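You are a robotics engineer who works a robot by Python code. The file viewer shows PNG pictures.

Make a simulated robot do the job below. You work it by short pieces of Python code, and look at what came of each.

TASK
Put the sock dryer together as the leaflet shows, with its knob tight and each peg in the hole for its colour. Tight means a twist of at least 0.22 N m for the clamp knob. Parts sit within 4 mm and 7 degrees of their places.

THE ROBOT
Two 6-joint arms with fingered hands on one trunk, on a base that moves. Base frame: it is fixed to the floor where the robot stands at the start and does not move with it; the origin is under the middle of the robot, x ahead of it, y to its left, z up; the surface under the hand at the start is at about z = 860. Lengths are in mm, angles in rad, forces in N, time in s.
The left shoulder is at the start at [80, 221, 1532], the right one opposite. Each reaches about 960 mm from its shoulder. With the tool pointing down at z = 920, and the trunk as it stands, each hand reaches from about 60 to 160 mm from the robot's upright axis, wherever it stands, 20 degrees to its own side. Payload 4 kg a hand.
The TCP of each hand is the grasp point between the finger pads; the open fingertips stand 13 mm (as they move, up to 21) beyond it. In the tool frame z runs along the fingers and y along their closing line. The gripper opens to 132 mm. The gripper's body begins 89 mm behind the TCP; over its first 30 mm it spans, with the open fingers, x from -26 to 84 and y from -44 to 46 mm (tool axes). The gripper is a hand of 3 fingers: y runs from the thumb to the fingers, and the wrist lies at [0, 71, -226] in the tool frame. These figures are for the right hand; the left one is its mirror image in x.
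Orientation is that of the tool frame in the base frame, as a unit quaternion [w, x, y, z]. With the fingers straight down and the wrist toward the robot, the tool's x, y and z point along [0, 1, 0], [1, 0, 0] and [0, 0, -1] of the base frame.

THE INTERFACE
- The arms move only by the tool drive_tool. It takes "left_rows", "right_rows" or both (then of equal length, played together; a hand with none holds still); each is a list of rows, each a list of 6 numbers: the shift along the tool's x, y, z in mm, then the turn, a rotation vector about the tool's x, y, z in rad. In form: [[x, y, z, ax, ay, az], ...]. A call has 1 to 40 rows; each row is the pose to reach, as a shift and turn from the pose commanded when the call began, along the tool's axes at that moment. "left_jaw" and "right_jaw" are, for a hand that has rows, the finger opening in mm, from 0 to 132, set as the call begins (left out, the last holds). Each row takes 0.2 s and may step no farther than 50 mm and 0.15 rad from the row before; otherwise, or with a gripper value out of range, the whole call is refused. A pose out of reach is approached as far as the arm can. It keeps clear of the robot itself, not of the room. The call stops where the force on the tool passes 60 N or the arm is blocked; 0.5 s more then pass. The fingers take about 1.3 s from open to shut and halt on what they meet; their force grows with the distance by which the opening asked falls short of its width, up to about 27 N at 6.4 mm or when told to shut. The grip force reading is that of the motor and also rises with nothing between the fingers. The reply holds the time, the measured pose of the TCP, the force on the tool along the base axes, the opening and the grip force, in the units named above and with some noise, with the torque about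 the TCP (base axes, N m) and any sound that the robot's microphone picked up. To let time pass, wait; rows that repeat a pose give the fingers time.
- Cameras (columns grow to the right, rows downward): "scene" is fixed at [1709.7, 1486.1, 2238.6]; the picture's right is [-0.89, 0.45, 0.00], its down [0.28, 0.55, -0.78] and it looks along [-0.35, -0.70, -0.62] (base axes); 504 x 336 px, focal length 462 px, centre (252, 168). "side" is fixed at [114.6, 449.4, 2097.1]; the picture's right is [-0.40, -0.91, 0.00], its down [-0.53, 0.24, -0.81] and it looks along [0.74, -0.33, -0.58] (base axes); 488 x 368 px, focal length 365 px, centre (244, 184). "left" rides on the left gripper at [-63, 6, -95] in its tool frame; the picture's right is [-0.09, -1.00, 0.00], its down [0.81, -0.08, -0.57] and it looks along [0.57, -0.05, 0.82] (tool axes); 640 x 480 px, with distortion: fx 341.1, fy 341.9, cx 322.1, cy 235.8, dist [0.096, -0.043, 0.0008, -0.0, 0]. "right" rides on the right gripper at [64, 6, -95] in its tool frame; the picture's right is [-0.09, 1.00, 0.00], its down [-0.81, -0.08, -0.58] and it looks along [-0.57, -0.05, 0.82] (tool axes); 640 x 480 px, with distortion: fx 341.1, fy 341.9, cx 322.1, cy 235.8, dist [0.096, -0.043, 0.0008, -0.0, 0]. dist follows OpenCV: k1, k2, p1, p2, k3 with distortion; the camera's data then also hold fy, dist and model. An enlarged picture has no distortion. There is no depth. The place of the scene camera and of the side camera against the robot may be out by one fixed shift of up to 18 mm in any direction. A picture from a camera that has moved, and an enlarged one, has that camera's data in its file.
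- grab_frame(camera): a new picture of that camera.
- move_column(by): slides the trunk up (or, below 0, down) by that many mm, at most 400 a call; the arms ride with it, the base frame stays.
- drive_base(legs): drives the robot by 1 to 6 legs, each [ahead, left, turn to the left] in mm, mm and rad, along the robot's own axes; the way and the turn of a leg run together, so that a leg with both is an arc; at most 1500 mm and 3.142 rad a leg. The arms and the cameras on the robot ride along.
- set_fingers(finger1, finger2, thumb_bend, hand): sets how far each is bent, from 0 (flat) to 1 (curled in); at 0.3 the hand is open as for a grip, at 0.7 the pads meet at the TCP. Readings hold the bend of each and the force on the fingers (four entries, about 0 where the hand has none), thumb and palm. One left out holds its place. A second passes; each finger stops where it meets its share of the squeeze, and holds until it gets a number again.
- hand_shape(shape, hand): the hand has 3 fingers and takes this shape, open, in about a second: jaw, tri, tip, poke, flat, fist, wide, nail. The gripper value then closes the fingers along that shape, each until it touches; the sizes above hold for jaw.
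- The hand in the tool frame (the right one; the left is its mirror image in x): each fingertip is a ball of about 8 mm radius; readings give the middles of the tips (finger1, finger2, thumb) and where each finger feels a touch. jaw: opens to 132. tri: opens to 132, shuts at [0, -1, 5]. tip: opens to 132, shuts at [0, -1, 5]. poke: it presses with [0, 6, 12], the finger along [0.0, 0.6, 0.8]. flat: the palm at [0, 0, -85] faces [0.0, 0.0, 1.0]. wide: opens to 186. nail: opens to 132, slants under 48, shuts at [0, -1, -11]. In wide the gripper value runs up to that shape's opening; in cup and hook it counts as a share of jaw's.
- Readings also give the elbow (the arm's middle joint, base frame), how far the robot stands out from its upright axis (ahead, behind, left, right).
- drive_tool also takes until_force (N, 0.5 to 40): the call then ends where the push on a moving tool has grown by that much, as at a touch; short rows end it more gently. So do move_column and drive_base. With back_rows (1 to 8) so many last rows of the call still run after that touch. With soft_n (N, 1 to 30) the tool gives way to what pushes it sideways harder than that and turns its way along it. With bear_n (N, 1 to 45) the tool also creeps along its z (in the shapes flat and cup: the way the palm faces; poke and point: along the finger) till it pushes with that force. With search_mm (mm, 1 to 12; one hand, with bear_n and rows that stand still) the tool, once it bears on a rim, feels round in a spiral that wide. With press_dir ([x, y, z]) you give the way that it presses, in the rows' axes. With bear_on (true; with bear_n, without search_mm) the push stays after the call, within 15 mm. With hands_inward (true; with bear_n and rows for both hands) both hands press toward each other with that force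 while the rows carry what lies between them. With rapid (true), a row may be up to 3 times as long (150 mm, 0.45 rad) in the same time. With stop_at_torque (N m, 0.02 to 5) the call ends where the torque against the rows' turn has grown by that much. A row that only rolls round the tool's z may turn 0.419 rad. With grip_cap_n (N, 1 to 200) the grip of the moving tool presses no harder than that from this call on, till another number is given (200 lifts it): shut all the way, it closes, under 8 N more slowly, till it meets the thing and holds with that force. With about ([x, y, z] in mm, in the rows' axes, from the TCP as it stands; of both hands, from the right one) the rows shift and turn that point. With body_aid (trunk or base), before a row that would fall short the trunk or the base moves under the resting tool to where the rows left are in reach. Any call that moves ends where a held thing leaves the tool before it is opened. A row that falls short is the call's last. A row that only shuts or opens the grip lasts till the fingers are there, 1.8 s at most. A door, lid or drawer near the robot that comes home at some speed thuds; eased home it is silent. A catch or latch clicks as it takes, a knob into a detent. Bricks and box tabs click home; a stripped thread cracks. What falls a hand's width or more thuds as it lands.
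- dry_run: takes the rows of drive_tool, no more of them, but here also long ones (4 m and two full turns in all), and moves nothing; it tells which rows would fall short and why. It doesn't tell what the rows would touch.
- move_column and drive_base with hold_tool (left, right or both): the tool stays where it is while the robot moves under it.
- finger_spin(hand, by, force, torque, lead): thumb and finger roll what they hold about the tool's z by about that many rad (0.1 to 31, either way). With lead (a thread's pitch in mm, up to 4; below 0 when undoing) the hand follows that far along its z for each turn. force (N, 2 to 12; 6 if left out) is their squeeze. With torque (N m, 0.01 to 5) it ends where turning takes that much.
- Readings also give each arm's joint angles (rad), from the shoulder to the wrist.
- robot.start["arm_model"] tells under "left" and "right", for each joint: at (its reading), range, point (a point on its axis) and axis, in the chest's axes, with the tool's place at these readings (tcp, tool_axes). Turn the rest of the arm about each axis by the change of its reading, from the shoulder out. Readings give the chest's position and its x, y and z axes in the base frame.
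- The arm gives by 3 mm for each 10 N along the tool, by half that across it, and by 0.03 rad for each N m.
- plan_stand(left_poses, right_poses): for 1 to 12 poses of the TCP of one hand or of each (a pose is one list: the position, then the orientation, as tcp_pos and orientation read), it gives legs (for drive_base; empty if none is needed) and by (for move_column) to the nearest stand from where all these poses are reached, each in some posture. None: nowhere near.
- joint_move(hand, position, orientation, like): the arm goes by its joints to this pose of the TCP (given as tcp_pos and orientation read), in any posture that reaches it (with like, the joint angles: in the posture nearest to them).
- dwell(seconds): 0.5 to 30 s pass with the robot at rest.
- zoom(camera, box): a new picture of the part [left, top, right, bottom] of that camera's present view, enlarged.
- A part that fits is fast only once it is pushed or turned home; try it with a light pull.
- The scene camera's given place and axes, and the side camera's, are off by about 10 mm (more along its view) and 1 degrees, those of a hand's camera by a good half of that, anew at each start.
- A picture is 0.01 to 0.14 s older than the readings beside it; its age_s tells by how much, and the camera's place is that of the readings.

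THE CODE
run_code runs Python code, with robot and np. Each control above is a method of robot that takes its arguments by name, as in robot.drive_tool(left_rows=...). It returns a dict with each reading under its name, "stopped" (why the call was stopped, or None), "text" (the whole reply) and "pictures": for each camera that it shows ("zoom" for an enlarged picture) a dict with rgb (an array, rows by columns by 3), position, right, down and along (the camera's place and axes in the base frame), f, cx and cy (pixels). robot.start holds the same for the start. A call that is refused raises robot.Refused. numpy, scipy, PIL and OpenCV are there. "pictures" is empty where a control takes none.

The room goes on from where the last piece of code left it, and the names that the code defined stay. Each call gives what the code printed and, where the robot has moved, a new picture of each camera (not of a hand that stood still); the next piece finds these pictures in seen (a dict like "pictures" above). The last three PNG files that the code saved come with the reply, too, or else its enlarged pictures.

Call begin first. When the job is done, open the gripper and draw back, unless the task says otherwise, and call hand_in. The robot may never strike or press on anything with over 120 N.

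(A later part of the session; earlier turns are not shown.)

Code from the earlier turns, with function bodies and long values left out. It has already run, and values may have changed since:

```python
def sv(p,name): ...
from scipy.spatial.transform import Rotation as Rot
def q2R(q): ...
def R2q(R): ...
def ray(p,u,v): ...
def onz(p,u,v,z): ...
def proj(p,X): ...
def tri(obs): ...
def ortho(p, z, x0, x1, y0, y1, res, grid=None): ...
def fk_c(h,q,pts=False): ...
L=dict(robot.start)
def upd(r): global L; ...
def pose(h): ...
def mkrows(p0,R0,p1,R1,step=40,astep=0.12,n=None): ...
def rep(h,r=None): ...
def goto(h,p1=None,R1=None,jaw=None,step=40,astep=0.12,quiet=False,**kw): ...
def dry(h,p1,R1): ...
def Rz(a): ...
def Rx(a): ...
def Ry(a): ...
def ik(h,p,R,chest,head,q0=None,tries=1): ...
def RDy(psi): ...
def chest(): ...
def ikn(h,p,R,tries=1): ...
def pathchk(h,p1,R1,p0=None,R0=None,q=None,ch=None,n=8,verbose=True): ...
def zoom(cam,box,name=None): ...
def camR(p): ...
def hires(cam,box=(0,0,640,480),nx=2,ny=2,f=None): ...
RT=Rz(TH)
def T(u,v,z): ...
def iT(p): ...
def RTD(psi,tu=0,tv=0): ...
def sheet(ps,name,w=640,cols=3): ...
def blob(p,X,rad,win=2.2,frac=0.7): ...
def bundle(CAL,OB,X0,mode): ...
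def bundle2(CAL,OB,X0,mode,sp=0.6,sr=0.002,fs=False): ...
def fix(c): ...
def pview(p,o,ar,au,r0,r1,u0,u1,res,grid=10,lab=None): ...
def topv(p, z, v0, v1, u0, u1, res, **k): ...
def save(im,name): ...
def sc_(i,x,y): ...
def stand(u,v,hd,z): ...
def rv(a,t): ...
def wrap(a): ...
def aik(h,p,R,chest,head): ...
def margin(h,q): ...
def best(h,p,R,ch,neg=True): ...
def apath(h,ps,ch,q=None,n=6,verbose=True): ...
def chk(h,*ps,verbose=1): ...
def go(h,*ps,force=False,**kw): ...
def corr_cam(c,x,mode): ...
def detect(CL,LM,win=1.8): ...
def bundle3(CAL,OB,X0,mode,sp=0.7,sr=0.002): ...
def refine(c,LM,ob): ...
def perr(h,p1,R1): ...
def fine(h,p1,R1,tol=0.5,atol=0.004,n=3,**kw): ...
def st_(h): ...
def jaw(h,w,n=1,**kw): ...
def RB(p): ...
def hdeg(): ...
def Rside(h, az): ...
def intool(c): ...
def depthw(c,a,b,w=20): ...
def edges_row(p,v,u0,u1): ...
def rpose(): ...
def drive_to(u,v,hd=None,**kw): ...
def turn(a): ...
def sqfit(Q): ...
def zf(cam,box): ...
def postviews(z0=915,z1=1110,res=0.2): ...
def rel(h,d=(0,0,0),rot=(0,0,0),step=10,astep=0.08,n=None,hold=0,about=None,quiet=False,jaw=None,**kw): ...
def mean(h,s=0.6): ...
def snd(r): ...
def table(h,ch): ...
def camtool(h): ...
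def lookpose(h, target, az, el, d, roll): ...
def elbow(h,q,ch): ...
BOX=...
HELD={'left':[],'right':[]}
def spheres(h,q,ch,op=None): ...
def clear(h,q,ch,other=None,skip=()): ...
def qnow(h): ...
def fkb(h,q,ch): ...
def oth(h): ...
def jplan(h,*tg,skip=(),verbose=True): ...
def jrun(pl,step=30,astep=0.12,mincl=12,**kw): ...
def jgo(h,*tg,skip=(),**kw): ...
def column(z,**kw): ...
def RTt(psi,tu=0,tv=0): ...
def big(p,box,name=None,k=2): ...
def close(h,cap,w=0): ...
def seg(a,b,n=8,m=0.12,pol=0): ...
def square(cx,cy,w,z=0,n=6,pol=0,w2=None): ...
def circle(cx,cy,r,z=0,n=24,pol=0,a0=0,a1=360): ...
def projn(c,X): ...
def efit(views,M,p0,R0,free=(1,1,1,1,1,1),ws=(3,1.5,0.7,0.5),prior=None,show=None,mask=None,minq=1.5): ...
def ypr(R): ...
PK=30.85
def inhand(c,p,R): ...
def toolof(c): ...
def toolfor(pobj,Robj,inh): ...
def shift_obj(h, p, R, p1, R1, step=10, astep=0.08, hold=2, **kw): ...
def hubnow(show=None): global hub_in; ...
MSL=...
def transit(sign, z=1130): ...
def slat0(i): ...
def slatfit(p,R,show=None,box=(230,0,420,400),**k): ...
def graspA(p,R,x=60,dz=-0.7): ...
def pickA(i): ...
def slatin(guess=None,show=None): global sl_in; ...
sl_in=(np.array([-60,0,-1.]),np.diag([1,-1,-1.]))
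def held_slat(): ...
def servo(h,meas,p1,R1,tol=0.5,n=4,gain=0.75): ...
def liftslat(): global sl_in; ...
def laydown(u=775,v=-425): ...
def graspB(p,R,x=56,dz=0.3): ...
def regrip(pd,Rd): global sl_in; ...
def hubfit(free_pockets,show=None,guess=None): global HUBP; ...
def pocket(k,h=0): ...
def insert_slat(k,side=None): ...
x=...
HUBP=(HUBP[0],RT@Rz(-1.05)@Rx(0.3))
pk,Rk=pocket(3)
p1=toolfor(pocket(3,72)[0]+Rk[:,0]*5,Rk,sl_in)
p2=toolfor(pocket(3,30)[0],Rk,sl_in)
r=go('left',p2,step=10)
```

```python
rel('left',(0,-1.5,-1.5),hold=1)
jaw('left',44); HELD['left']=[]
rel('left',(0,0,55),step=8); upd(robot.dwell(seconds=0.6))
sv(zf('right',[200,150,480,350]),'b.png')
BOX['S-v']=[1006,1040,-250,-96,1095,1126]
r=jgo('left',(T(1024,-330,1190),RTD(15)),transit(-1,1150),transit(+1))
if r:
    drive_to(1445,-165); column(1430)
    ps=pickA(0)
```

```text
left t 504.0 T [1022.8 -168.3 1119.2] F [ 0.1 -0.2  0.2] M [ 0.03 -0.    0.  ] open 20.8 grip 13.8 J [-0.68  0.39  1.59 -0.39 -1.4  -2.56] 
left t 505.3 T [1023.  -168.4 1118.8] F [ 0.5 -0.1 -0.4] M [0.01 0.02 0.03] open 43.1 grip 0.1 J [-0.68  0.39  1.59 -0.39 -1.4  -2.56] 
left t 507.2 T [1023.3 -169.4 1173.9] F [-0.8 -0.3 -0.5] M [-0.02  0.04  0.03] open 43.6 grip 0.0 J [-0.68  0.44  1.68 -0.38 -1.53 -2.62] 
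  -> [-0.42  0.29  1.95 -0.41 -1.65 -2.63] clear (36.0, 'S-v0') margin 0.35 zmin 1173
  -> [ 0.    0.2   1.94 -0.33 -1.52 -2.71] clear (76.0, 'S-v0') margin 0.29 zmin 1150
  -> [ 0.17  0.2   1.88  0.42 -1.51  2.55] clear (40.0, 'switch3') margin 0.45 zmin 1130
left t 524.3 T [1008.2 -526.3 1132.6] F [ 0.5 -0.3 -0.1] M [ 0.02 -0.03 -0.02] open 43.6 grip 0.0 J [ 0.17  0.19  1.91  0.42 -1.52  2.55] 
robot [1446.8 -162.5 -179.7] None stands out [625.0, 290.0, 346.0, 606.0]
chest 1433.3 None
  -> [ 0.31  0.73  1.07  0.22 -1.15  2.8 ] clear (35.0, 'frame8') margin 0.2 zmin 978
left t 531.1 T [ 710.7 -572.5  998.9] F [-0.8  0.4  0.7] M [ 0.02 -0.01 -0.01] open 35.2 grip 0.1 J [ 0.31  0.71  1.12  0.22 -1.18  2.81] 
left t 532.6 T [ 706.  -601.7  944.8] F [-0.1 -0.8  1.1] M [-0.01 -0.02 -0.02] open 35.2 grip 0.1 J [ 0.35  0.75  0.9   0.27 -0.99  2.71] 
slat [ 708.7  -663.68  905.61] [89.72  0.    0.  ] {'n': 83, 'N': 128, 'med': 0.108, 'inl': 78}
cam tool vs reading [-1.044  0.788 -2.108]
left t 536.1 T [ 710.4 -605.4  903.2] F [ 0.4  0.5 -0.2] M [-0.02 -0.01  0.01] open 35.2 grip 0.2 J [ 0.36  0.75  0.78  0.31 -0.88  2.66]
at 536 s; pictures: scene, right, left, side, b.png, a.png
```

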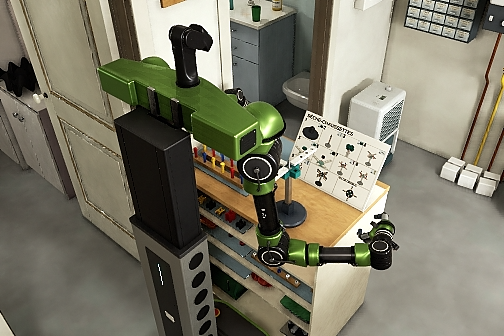

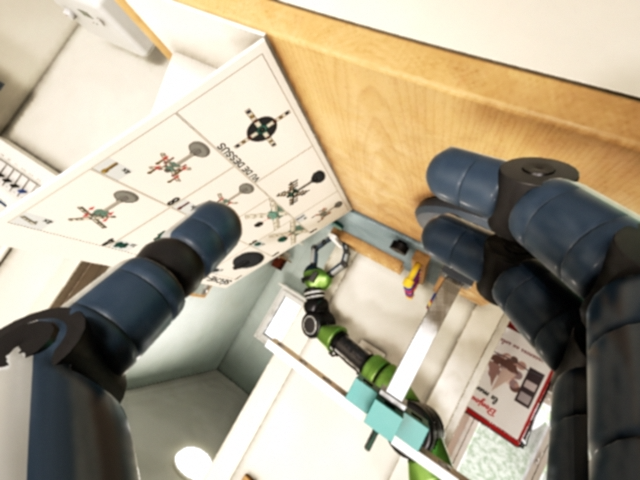

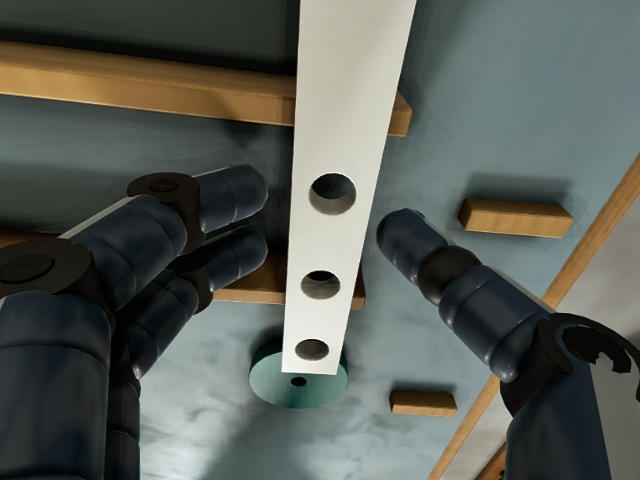

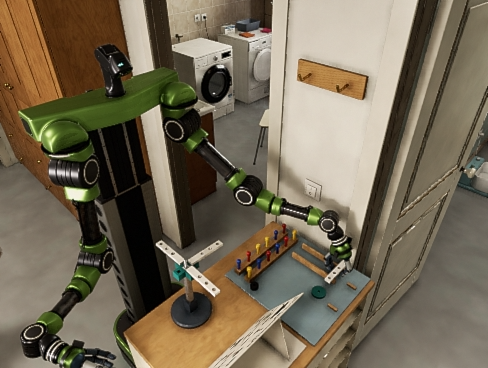

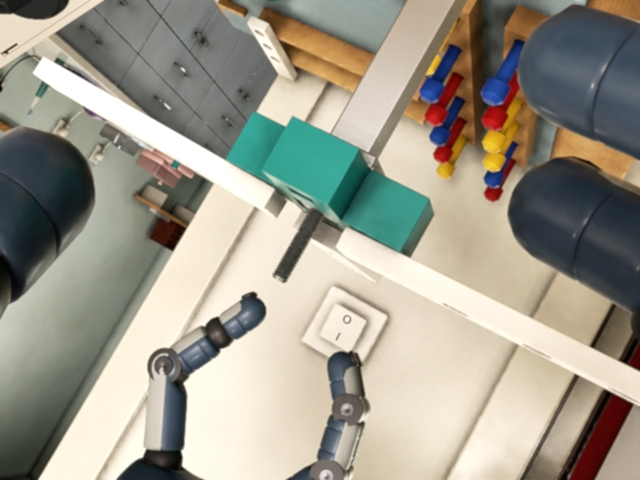

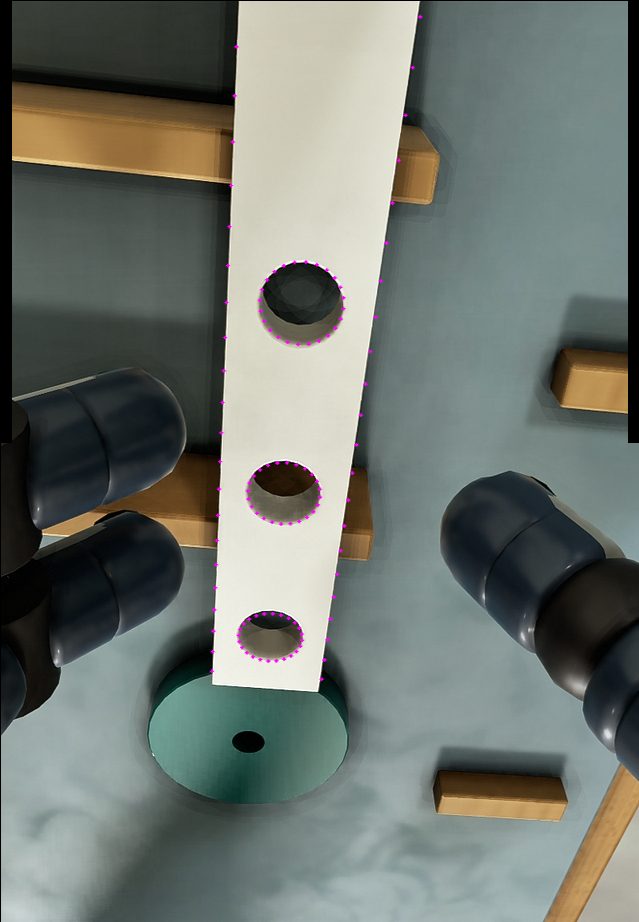

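```python
sl_in=(np.array([-60,0,0.]),np.diag([1,-1,-1.])); slatin()
for i in range(3):
    e=sl_in[0]-[-60,0.3,-0.3]
    if np.abs(e[1:]).max()<0.9: break
    rel('left',iT(pose('left')[1]@(0.7*e*[0,1,1])),hold=3); slatin()
liftslat(); del BOX['slats']
r=jgo('left',transit(+1,1030),step=25)
if r:
    column(1540); r=jgo('left',transit(-1,1110),step=25,astep=0.1)
if r:
    column(1585); drive_to(1560,-265); slatin()
    Rk=RT@Rz(89); pt=toolfor(T(1024-50,-110,1195),Rk,sl_in)
    pl=jplan('left',(pt[0]+T(0,-250,0),RTD(10)),pt)
```

```text
slat [ 708.91 -664.07  903.34] [89.66 -0.41 -0.3 ] {'n': 95, 'N': 128, 'med': 0.044, 'inl': 95} in hand [-59.02  -0.71  -1.16] [-0.68 -0.17 -0.1 ]
left t 536.9 T [ 709.7 -605.2  905.1] F [-0.  -0.1  0.9] M [ 0.   -0.02 -0.03] open 35.2 grip 0.1 J [ 0.36  0.76  0.77  0.31 -0.88  2.66] 
slat [ 709.25 -663.45  903.54] [89.67  0.04 -0.33] {'n': 95, 'N': 128, 'med': 0.039, 'inl': 92} in hand [-58.64   0.41  -0.37] [-0.24 -0.2  -0.11]
left t 539.1 T [ 709.8 -605.2  905. ] F [0.2 0.5 0.9] M [-0.03 -0.01  0.  ] open 19.5 grip 14.3 J [ 0.36  0.76  0.77  0.31 -0.88  2.65] 
 tips [[-11.7, 18.2, 5.1], [11.8, 18.3, 4.9], [0.2, -16.6, 4.3]] touch [[-11.9, 12.2, 4.8], [10.2, 13.5, 4.5], [-0.6, -10.7, 3.5]] ff [6.1, 7.6, 0.0, 0.0, 13.6, 0.0]
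left t 540.5 T [ 709.4 -604.6  920. ] F [ 0.6 -0.1 -0.1] M [ 0.02 -0.03 -0.04] open 17.3 grip 13.7 J [ 0.36  0.74  0.83  0.3  -0.93  2.67] 
slat [ 709.95 -658.93  900.64] [92.59 -1.31 -4.42] {'n': 22, 'N': 128, 'med': 0.049, 'inl': 15} in hand [-54.19   1.1   17.34] [-1.69 -4.22  2.75]
left t 542.3 T [ 710.5 -581.4  969. ] F [ 0.1  0.4 -0.8] M [0.01 0.04 0.03] open 15.5 grip 14.0 J [ 0.32  0.7   1.04  0.24 -1.09  2.77] 
  -> [ 0.15  0.25  1.96  0.42 -1.63  2.62] clear (22.0, 'rails19') margin 0.38 zmin 969
left t 545.5 T [ 885.3 -413.8 1029.2] F [-0.4  0.1  0.1] M [-0.01 -0.02  0.01] open 15.0 grip 13.6 J [ 0.15  0.25  1.98  0.41 -1.64  2.62] 
chest 1535.1 None
  -> [-0.01  0.21  1.95 -0.33 -1.54 -2.71] clear (62.0, 'leaf419') margin 0.3 zmin 1110
left t 561.6 T [ 887.2 -414.5 1109.4] F [-0.8 -0.6 -0.3] M [-0.01  0.   -0.03] open 16.2 grip 14.0 J [-0.01  0.2   1.96 -0.33 -1.54 -2.7 ] 
chest 1584.8 None
robot [1559.3 -263.7 -179.3] None stands out [619.0, 290.0, 328.0, 608.0]
slat [1030.67 -569.2  1154.54] [120.26   6.68   6.51] {'n': 63, 'N': 128, 'med': 0.056, 'inl': 56} in hand [-59.51   1.68   3.3 ] [ 9.11  2.04 -0.53]
  -> [-0.43  0.4   1.79 -0.36 -1.58 -2.67] clear (62.0, 'S-v16') margin 0.33 zmin 1159
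  -> [-0.74  0.82  1.07 -0.32 -1.46 -2.45] clear (21.0, 'S-u19') margin 0.55 zmin 1194
at 565 s; pictures: scene, right, left, side, 660_zoom.png, 669_zoom.png, 670_zoom.png
```

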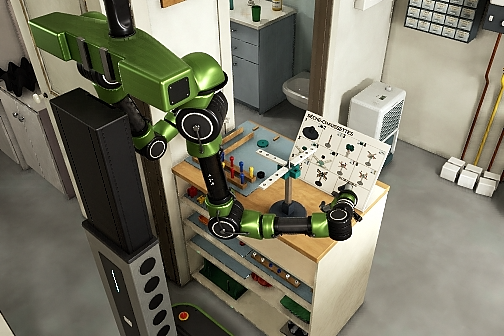

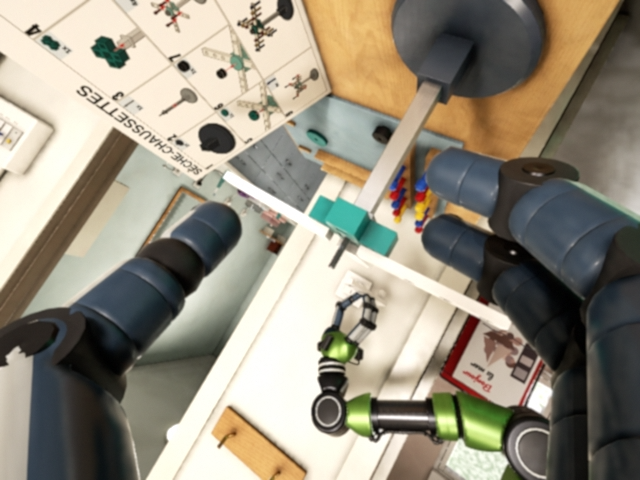

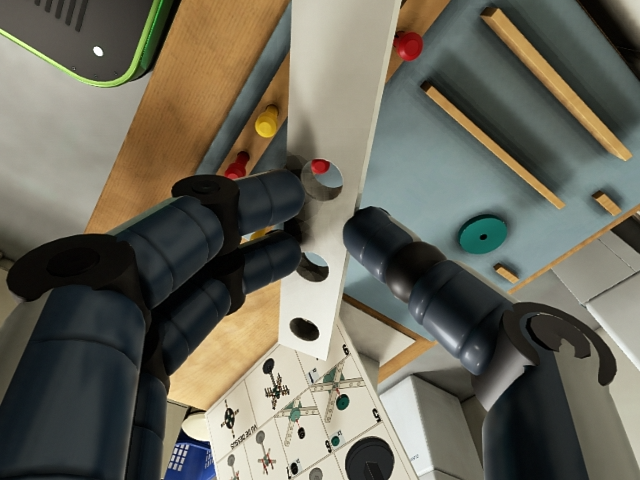

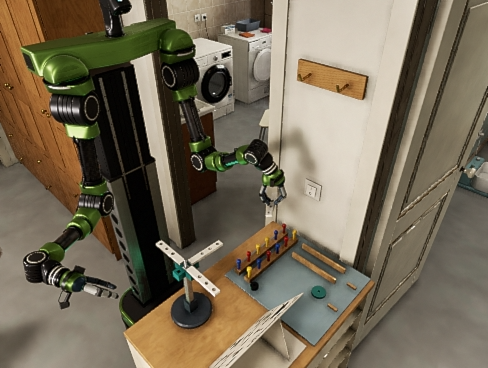

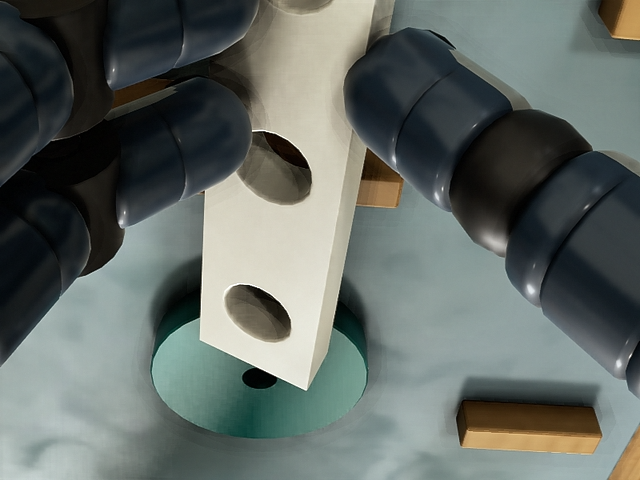

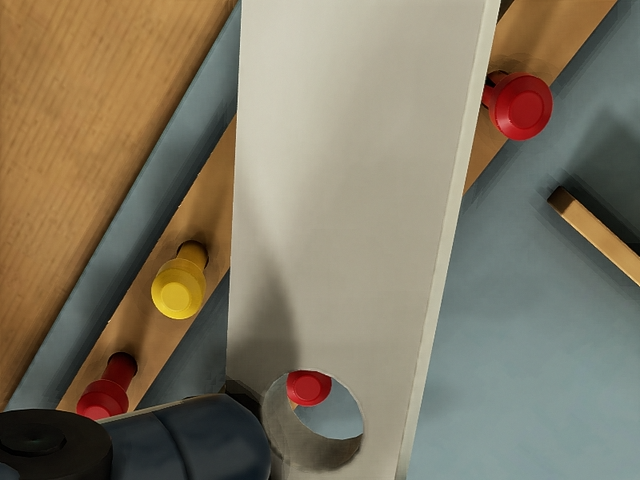

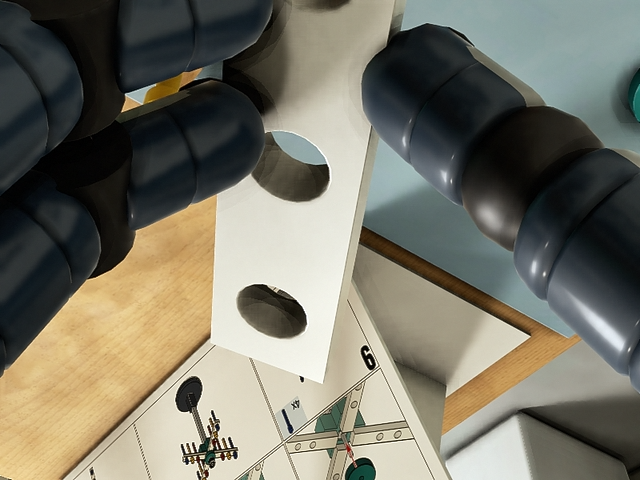

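```python
G=fix(hires('left',(230,0,420,400),1,2)); pt,Rt=toolof(G); c=[]
for roll in (-40,-30,-20,20,30,40):
  for dz in (2,6):
    for dy in (-3,0,3):
        g=(np.array([-59.5,dy,dz]),np.diag([1,-1,-1.])@Rx(roll))
        p,R,q=efit(G,MSL,pt+Rt@g[0],Rt@g[1],ws=(3,1.5,0.7,0.5)); c.append((q['inl'],-q['med'],len(c),p,R))
c.sort(reverse=True); print([x[:2] for x in c[:5]])
p,R,q=efit(G,MSL,c[0][3],c[0][4],ws=(1,0.5),show='a.png'); sl_in=inhand(G,p,R); print(q,sl_in[0],np.degrees(Rot.from_matrix(np.diag([1,-1,-1])@sl_in[1]).as_rotvec()))
print(L['left_fingertips'],L.get('left_touch'),L['left_finger forces'])
for t in L['left_fingertips']: print('tip in slat frame',sl_in[1].T@(np.array(t)-sl_in[0]))
sv(zf('right',[325,275,405,335]),'b.png')
```

```text
[(82, -0.105), (78, -0.127), (77, -0.087), (77, -0.089), (76, -0.095)]
{'n': 81, 'N': 128, 'med': 0.095, 'inl': 75} [-59.79    2.359   4.355] [19.529  1.55  -0.655]
[[-11.5, 14.6, 3.9], [11.6, 13.4, 3.4], [-0.3, -14.7, 4.4]] [[-13.1, 12.9, 13.0], [13.5, 12.7, 13.3], [-0.2, -9.7, 6.1]] [5.8, 6.1, 0.0, 0.0, 11.9, 0.0]
tip in slat frame [ 48.338 -10.622   5.709]
tip in slat frame [71.406 -8.96   6.348]
tip in slat frame [59.353 17.    -4.284]
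at 565 s; pictures: a.png, b.png
```

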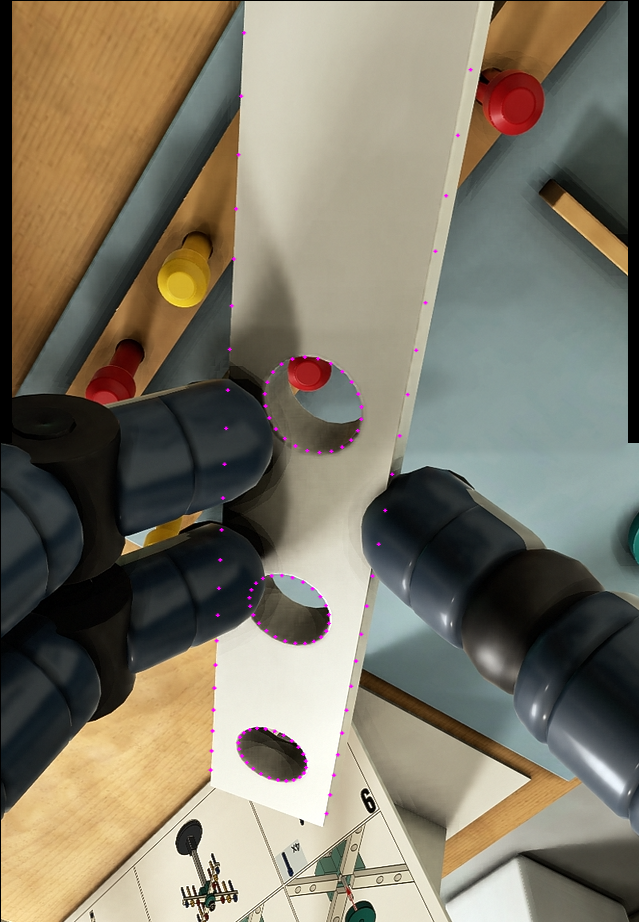

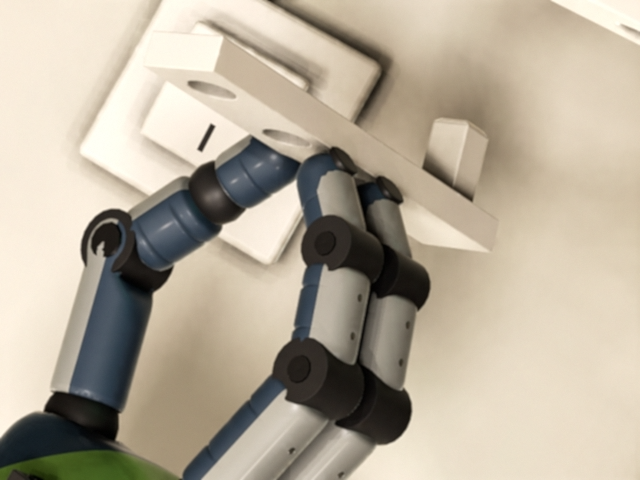

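```python
held_slat()
p0,R0=pose('left')
print('right clear at trunk 1430',clear('right',qnow('right'),(chest()[0]+[0,0,1430-L['chest position'][2]],chest()[1])))
Rd=RT@Rz(120)@Ry(10.3); pd=T(885,-480,902)
ptd=toolfor(pd,Rd,sl_in); print(iT(ptd[0]),iT(ptd[1][:,2]))
for sz in (1460,1430,1400):
    ch=(chest()[0]+[0,0,sz-L['chest position'][2]],chest()[1]); m,q=best('left',*ptd,ch); print(sz,m,q, None if q is None else clear('left',q,ch,skip=('table',)))
ch=stand(1448,-200,180.5,1520); m,q=best('left',*ptd,ch); print(m,q,clear('left',q,ch,skip=('table',)))
```

```text
right clear at trunk 1430 (75.0, 'table0')
[ 851.238 -430.765  896.046] [ 0.36   0.045 -0.932]
1460 -9 None None
1430 -9 None None
1400 0.14484353756799767 [-0.131  0.966  0.     0.445 -0.356 -1.233 -2.423] (45.0, 'knob3')
0.48179413017513895 [-0.041  0.492  0.     0.953 -0.336 -1.236 -2.52 ] (45.0, 'knob3')
at 565 s; pictures: none, as the robot has not moved
```

```python
drive_to(1450,-200); print(L['left_opening'],L.get('left_touch'))
if L['left_opening']>10:
    column(1520); print(L['left_opening'])
    p0,R0=pose('left')
    r=go('left',(ptd[0]+[0,0,80],R0),step=8,astep=0.03); print(L['left_opening'],L.get('left_touch'))
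    r=go('left',(ptd[0]+[0,0,25],ptd[1]),step=5,astep=0.03); print(L['left_opening'],L.get('left_touch'))
    p,R,G=slatin(show='a.png')
```

```text
robot [1450.7 -202.9 -179.7] None stands out [616.0, 290.0, 330.0, 606.0]
16.2 [[-13.0, 13.6, 11.9], [13.9, 13.0, 12.9], [0.6, -9.4, 6.5]]
chest 1518.5 None
16.2
left t 572.5 pos [949.5, -80.0, 977.3] q [0.001, 0.322, 0.947, 0.0] F [-0.2, 1.0, 1.1] T [0.04, -0.02, 0.01] open 16.2 grip 14.0 J [-0.065, 0.22, 0.0, 1.581, -0.391, -1.216, -2.527]  
16.2 [[-13.4, 12.2, 12.6], [13.0, 13.3, 13.2], [0.1, -9.8, 5.6]]
left t 575.6 pos [951.4, -78.9, 918.4] q [0.126, 0.302, 0.935, 0.134] F [1.0, 0.4, 0.0] T [-0.01, -0.02, -0.02] open 16.2 grip 14.0 J [-0.038, 0.466, 0.0, 1.079, -0.328, -1.321, -2.553]  
16.2 [[-12.8, 12.4, 12.9], [13.0, 12.0, 12.8], [-0.2, -9.9, 6.0]]
slat [ 886.38 -478.72  920.67] [120.3   -5.17   7.91] {'n': 82, 'N': 128, 'med': 0.063, 'inl': 77} in hand [-59.07   2.51   7.02] [18.91  0.57 -0.38]
at 576 s; pictures: scene, right, left, side, a.png
```

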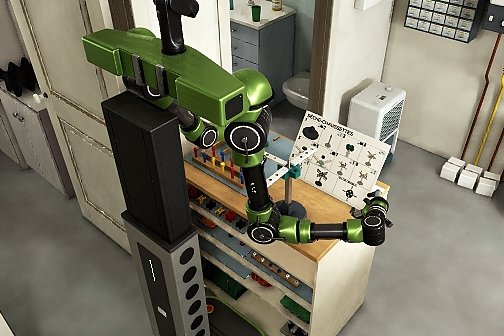

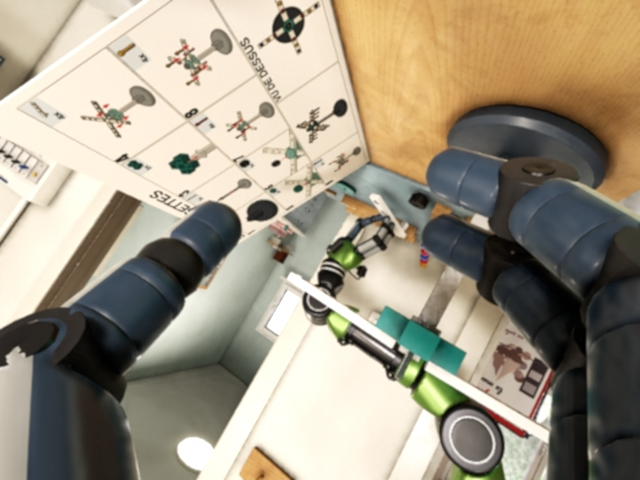

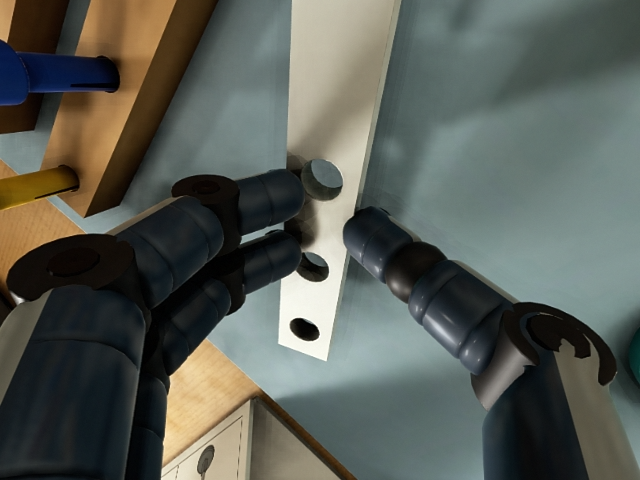

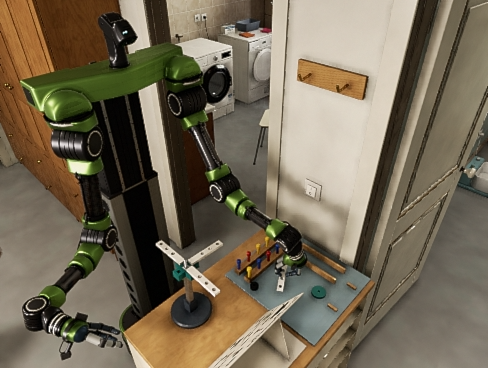

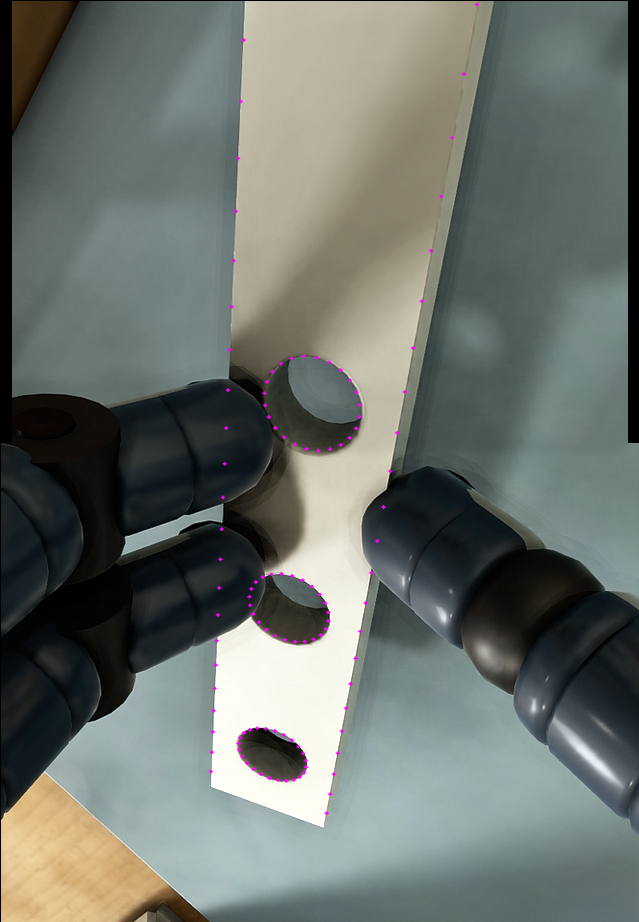

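```python
rel('left',(0,0,-19),step=1.2,until_force=2.0); p,R,G=slatin()
jaw('left',42); HELD['left']=[]
rel('left',iT(-pose('left')[1][:,2]*45),step=8)
pg,Rg=graspA(pd,Rd,x=52,dz=0.3)
fine('left',pg+Rd[:,2]*38,Rg,step=10,n=0,jaw=36); upd(robot.dwell(seconds=0.6))
p,R,G=slatfit(pd,Rd,show='a.png',ws=(6,3,1.5,0.7,0.5))
```

```text
left t 579.2 T [ 851.6 -432.1  901.1] F [-0.1 -0.4 -0.1] M [ 0.    0.01 -0.02] open 16.2 grip 14.0 J [-0.04  0.48  1.   -0.34 -1.26 -2.53] 
slat [ 886.08 -479.83  901.62] [120.29  -5.79   7.35] {'n': 81, 'N': 128, 'med': 0.07, 'inl': 74} in hand [-58.91   2.43   7.4 ] [18.04  0.39 -0.4 ]
left t 580.6 T [ 851.5 -431.9  901.1] F [-0.7 -0.3 -0.9] M [0.01 0.03 0.03] open 42.0 grip 0.0 J [-0.04  0.48  1.   -0.34 -1.26 -2.53] 
left t 582.3 T [ 834.4 -433.5  940.3] F [ 0.7 -0.1 -0.2] M [ 0.01 -0.01 -0.03] open 41.9 grip 0.0 J [-0.03  0.51  1.06 -0.32 -1.35 -2.57] 
left t 583.5 T [ 857.7 -428.   931.4] F [ 0.2 -0.2  0.5] M [ 0.    0.01 -0.01] open 35.7 grip 0.0 J [-0.14  0.26  1.38 -0.57 -1.2  -2.46] 
slat [ 886.87 -478.83  901.57] [120.11  -5.28   8.97] {'n': 101, 'N': 128, 'med': 0.034, 'inl': 101}
at 584 s; pictures: scene, left, side, a.png
```

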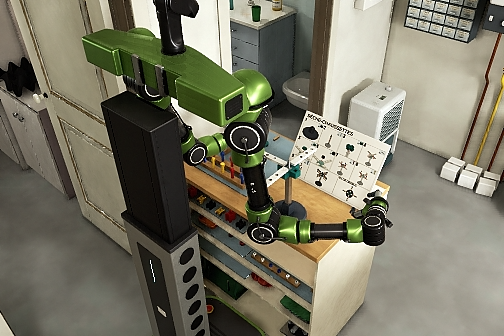

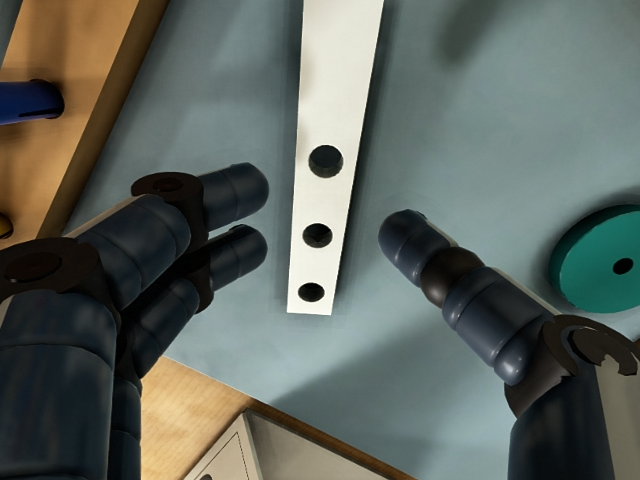

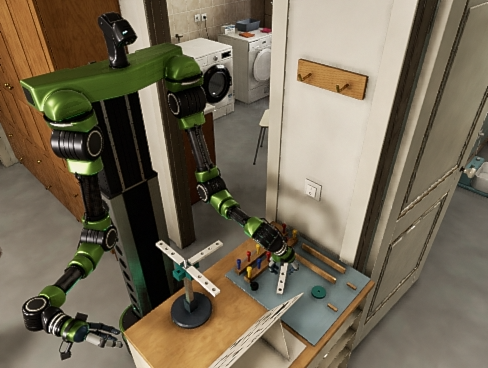

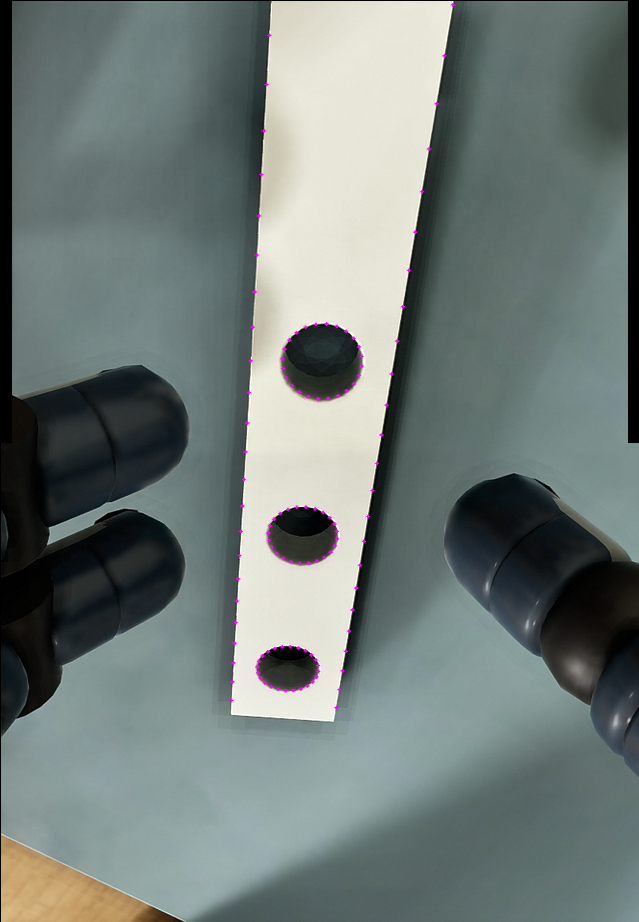

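```python
pg,Rg=graspA(p,RT@Rz(120.1)@Ry(10.4),x=52,dz=-0.3)
fine('left',pg,Rg,step=8,n=0); upd(robot.dwell(seconds=0.6))
sl_in=(np.array([-52,0,-1.]),np.diag([1,-1,-1.])); slatin()
for i in range(3):
    e=sl_in[0]-[-52,0.0,-1.6]
    if np.abs(e[1:]).max()<0.9: break
    rel('left',iT(pose('left')[1]@(0.7*e*[0,1,1])),hold=3); slatin()
close('left',12); rel('left',(0,0,12),step=3,hold=5); p,R,G=slatin(show='a.png'); print(L['left_touch'])
```

```text
left t 585.9 T [ 861.  -437.9  891.4] F [ 0.2 -0.6  0.3] M [-0.01  0.   -0.03] open 35.7 grip 0.1 J [-0.12  0.25  1.28 -0.59 -1.09 -2.4 ] 
slat [ 886.67 -479.22  901.18] [120.13  -5.2    9.01] {'n': 95, 'N': 128, 'med': 0.025, 'inl': 95} in hand [-50.99   1.01  -2.81] [-0.04  0.29 -0.06]
left t 587.4 T [ 861.5 -435.5  891.5] F [ 0.4  0.4 -0.2] M [ 0.02 -0.01 -0.01] open 35.7 grip 0.2 J [-0.12  0.25  1.28 -0.59 -1.09 -2.4 ] 
slat [ 886.08 -479.55  900.8 ] [120.13  -5.24   8.95] {'n': 104, 'N': 128, 'med': 0.039, 'inl': 104} in hand [-51.17   0.3   -2.35] [-0.08  0.26 -0.07]
left t 589.8 T [ 861.1 -435.6  891.8] F [-0.4 -0.5  0.3] M [ 0.03 -0.04  0.02] open 21.6 grip 12.2 J [-0.12  0.25  1.28 -0.59 -1.09 -2.4 ] 
 tips [[-12.0, 17.1, 4.7], [12.7, 17.0, 5.2], [0.0, -19.5, 3.0]] touch [[-12.7, 11.6, 5.2], [12.2, 10.8, 4.9], [0.4, -12.7, 3.5]] ff [5.3, 6.0, 0.0, 0.0, 11.4, 0.0]
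left t 591.7 T [ 861.  -435.6  905.2] F [-0.  -0.5 -0.9] M [-0.01  0.01 -0.03] open 20.9 grip 12.2 J [-0.12  0.25  1.32 -0.58 -1.12 -2.43] 
slat [ 884.74 -479.56  913.54] [120.01  -4.37   9.02] {'n': 98, 'N': 128, 'med': 0.037, 'inl': 95} in hand [-51.12  -0.68  -2.03] [ 0.74 -0.13 -0.18]
[[-11.8, 11.4, 5.3], [12.2, 11.9, 5.0], [-0.3, -13.2, 3.9]]
at 592 s; pictures: scene, left, side, a.png
```

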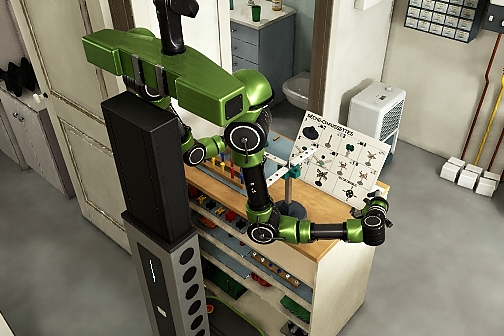

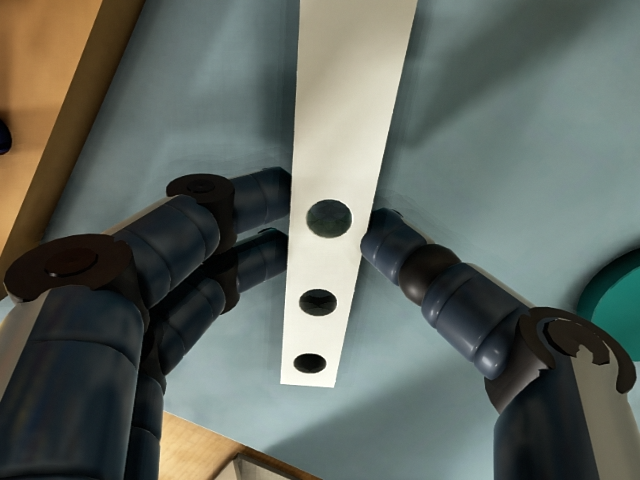

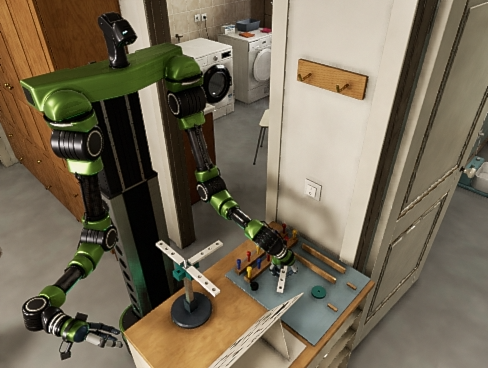

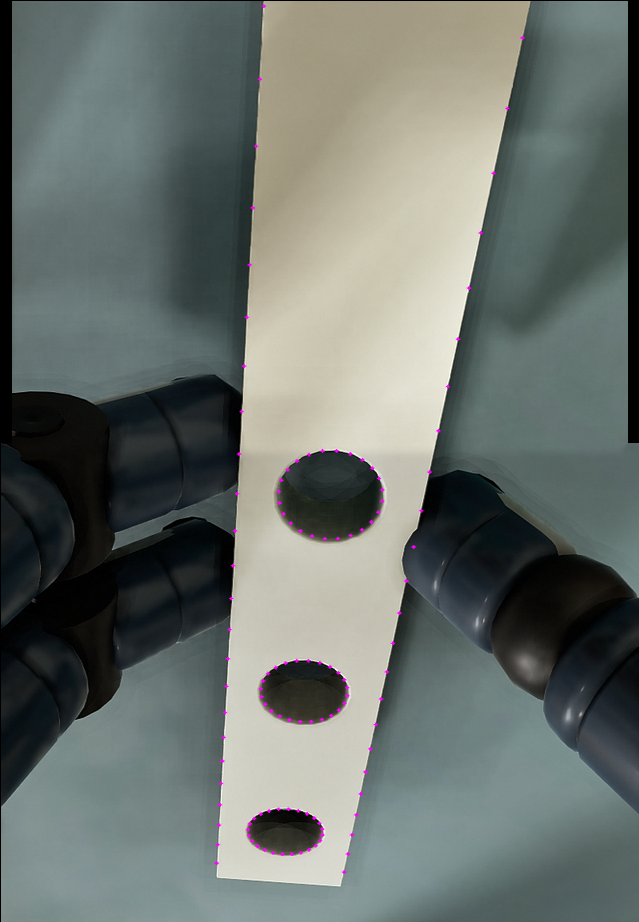

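```python
def slat_ok():
    slatin(); A=np.diag([1,-1,-1])@sl_in[1] if sl_in[1][0,0]>0 else np.diag([-1,1,-1])@sl_in[1]
    ok=np.degrees(np.linalg.norm(Rot.from_matrix(A).as_rotvec()))<6 and L['left_opening']>18 and abs(sl_in[0][2]+1)<3
    if not ok: print('GRIP NOT OK')
    return ok
held_slat(); rel('left',(0,0,70),step=8)
r=slat_ok() and jgo('left',transit(-1,1070),step=20,astep=0.08)
if r and slat_ok():
    column(1585); drive_to(1560,-265)
    if slat_ok():
        Rk=RT@Rz(89); pt=toolfor(T(1024-52,-88,1197),Rk,sl_in)
        r=jgo('left',(pt[0]+T(0,-250,0),RTD(10)),pt,step=20)
        if r: upd(robot.dwell(seconds=0.6)); G=hubfit([1],'a.png',(T(1024,-86,1111.5),RT@Rz(-1)@Rx(2.8)))
```

```text
left t 594.1 T [ 858.3 -433.4  975.8] F [-0.5  0.   0. ] M [ 0.   -0.02 -0.01] open 20.9 grip 12.2 J [-0.12  0.25  1.53 -0.54 -1.3  -2.54] 
slat [ 882.63 -478.34  984.21] [120.01  -4.25   9.08] {'n': 96, 'N': 128, 'med': 0.034, 'inl': 92} in hand [-51.07  -0.7   -1.96] [ 0.85 -0.14 -0.17]
  -> [-0.    0.18  1.9  -0.33 -1.47 -2.69] clear (59.0, 'pegs19') margin 0.32 zmin 976
left t 595.8 T [ 894.4 -459.8 1069.4] F [0.6 0.1 0.4] M [-0.01 -0.01  0.01] open 20.9 grip 12.4 J [ 0.    0.17  1.93 -0.33 -1.48 -2.69] 
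slat [ 918.37 -504.54 1069.22] [120.15   0.66   0.1 ] {'n': 100, 'N': 128, 'med': 0.037, 'inl': 99} in hand [-51.1   -0.73  -1.93] [ 0.61 -0.19 -0.17]
chest 1585.1 None
robot [1560.6 -258.3 -179.7] None stands out [622.0, 290.0, 333.0, 608.0]
slat [1023.94 -563.64 1134.54] [120.15   0.12  -0.08] {'n': 98, 'N': 128, 'med': 0.047, 'inl': 96} in hand [-51.13  -0.76  -1.98] [ 0.16 -0.2  -0.21]
  -> [-0.45  0.4   1.78 -0.38 -1.58 -2.65] clear (60.0, 'S-v0') margin 0.35 zmin 1134
  -> [-0.8   0.76  1.15 -0.47 -1.4  -2.41] clear (36.0, 'S-u19') margin 0.6 zmin 1190
left t 606.0 T [ 975.   -39.1 1195. ] F [-0.1  0.2 -0.5] M [-0.01 -0.03  0.01] open 20.9 grip 11.1 J [-0.8   0.76  1.17 -0.48 -1.42 -2.41] 
hub [1023.09  -85.06 1113.8 ] [-1.41  0.74  0.44] {'n': 48, 'N': 64, 'med': 0.038, 'inl': 44}
at 607 s; pictures: scene, right, left, side, a.png
```

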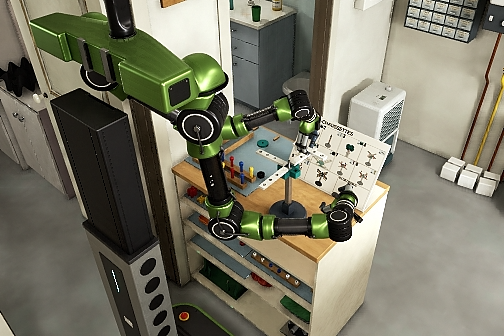

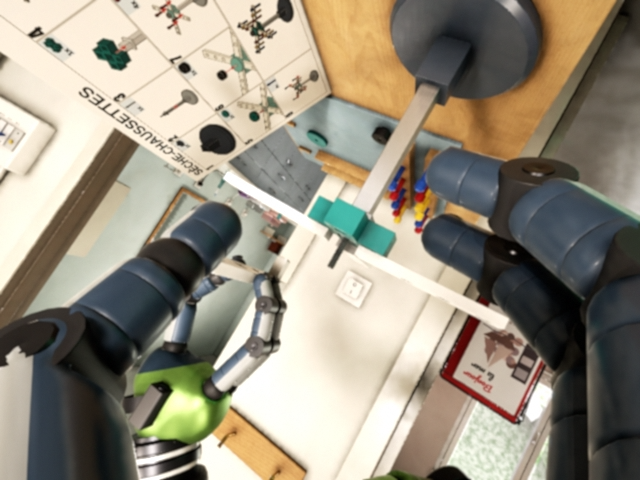

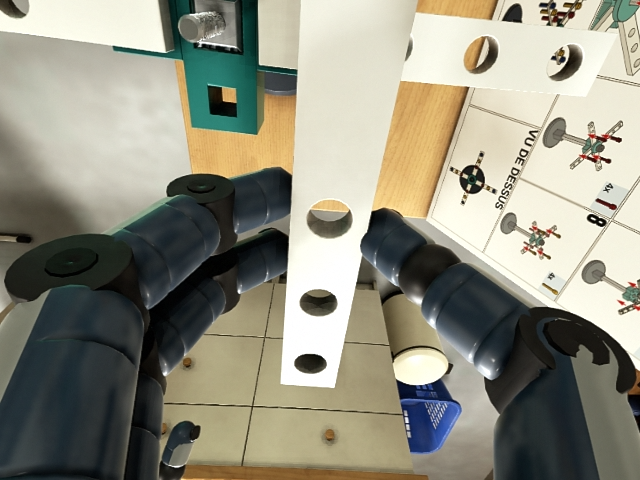

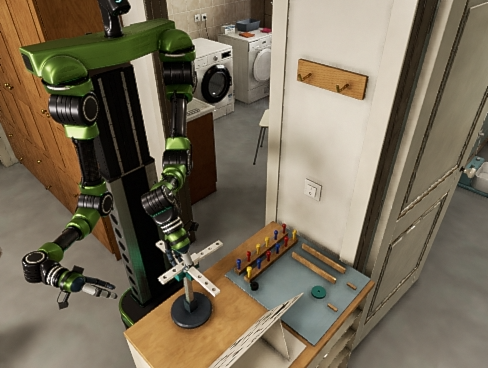

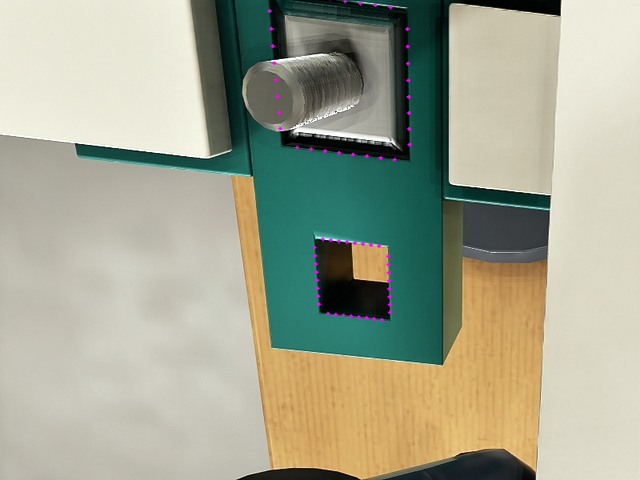

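```python
M=np.vstack([square(0,0,21.0,n=8,pol=1),square(0,PK,12.8,n=8,pol=1)])
p,R,q=efit(G,M,T(1022.6,-85,1112),RT@Rz(-1.2)@Rx(1.2),free=(1,1,0,0,0,1),ws=(1.5,0.7,0.5)); print(iT(p),ypr(R),q); HUBP=(p,R)
def servo(h,meas,p1,R1,tol=0.8,n=4,gain=0.65):
    for i in range(n+1):
        upd(robot.dwell(seconds=0.6)); p,R,G=meas(); e=iT(p1-p); w=Rot.from_matrix(R1@R.T).as_rotvec()
        if (np.abs(e[:2]).max()<tol and abs(e[2])<2.5 and np.linalg.norm(w)<0.018) or i==n: break
        shift_obj(h,p,R,p+gain*(p1-p),Rot.from_rotvec(gain*w).as_matrix()@R,step=5,hold=3)
    return p,R
pk,Rk=pocket(1)
p1=toolfor(pocket(1,74)[0]+Rk[:,0]*5,Rk,sl_in); p2=toolfor(pocket(1,30)[0],Rk,sl_in)
print('right hand clearance',clear('left',best('left',*p2,chest())[1],chest(),spheres('right',qnow('right'),chest()),skip=tuple(BOX)))
r=go('left',p1,step=20); r=go('left',p2,step=10)
insert_slat(1,[290,170,410,290])
```

```text
[1023.473  -84.835 1112.004] [-1.13 -0.03 -1.2 ] {'n': 47, 'N': 64, 'med': 0.037, 'inl': 43}
right hand clearance (78.0, 'other(np.int64(18), np.int64(2))')
left t 607.8 pos [950.4, 385.5, 1197.1] q [-0.005, 0.564, 0.825, 0.004] F [-0.3, -0.8, -0.1] T [-0.02, -0.01, 0.0] open 20.9 grip 11.7 J [-0.902, 0.733, 0.0, 1.222, -0.515, -1.468, -2.328]  
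left t 609.6 pos [952.4, 381.4, 1152.0] q [-0.009, 0.565, 0.825, 0.008] F [0.8, -0.3, -0.7] T [-0.02, 0.0, 0.01] open 20.9 grip 12.1 J [-0.894, 0.689, 0.0, 1.164, -0.51, -1.372, -2.281]  
slat [1023.84  -53.82 1150.2 ] [89.02  0.34 -1.76] {'n': 98, 'N': 128, 'med': 0.048, 'inl': 98} in hand [-51.02  -0.87  -1.71] [ 0.56 -0.35 -0.18]
left t 611.0 T [1026.2   -2.7 1149.7] F [ 0.3 -0.2  0.1] M [ 0.    0.   -0.03] open 20.9 grip 12.1 J [-0.9   0.69  1.16 -0.51 -1.37 -2.29] 
slat [1023.83  -53.79 1148.95] [88.59  0.01 -1.18] {'n': 93, 'N': 128, 'med': 0.045, 'inl': 92} in hand [-51.01  -0.89  -1.68] [ 0.36 -0.35 -0.19]
left t 612.5 T [1025.3   -2.9 1150.6] F [-0.5  0.9 -0.2] M [ 0.03 -0.01  0.02] open 20.9 grip 12.2 J [-0.9   0.69  1.16 -0.51 -1.37 -2.29] 
slat [1023.05  -54.05 1149.05] [88.61  0.46 -1.14] {'n': 95, 'N': 128, 'med': 0.045, 'inl': 93} in hand [-50.99  -0.86  -1.72] [ 0.77 -0.3  -0.17]
left t 614.0 T [1026.6   -4.1 1149. ] F [-0.9  1.1 -0.7] M [ 0.01  0.03 -0.02] open 20.9 grip 12.0 J [-0.89  0.69  1.16 -0.51 -1.38 -2.28] 
slat [1024.73  -55.03 1147.83] [89.01 -0.31 -1.41] {'n': 92, 'N': 128, 'med': 0.039, 'inl': 90} in hand [-50.97  -0.9   -1.66] [ 0.45 -0.32 -0.2 ]
target [1024.063  -54.772 1149.642] [88.87 -0.03 -1.2 ]
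left t 617.0 T [1026.1   -4.1 1143.3] F [-0.9  1.1  0.3] M [-0.01 -0.03  0.03] open 21.0 grip 11.2 J [-0.89  0.68  1.15 -0.51 -1.37 -2.28] stopped in row 10 (left hand): the force on the tool changed by as much as was asked; the commanded pose now lies on the row's line, as far along as the tool got
slat [1024.07  -54.74 1144.7 ] [88.68 -2.96  1.36] {'n': 101, 'N': 128, 'med': 0.031, 'inl': 98} in hand [-50.48  -1.27  -4.73] [-2.23  2.36 -0.42]
height over seat 22.056725496867895
at 617 s; pictures: scene, left, side, a.png
```

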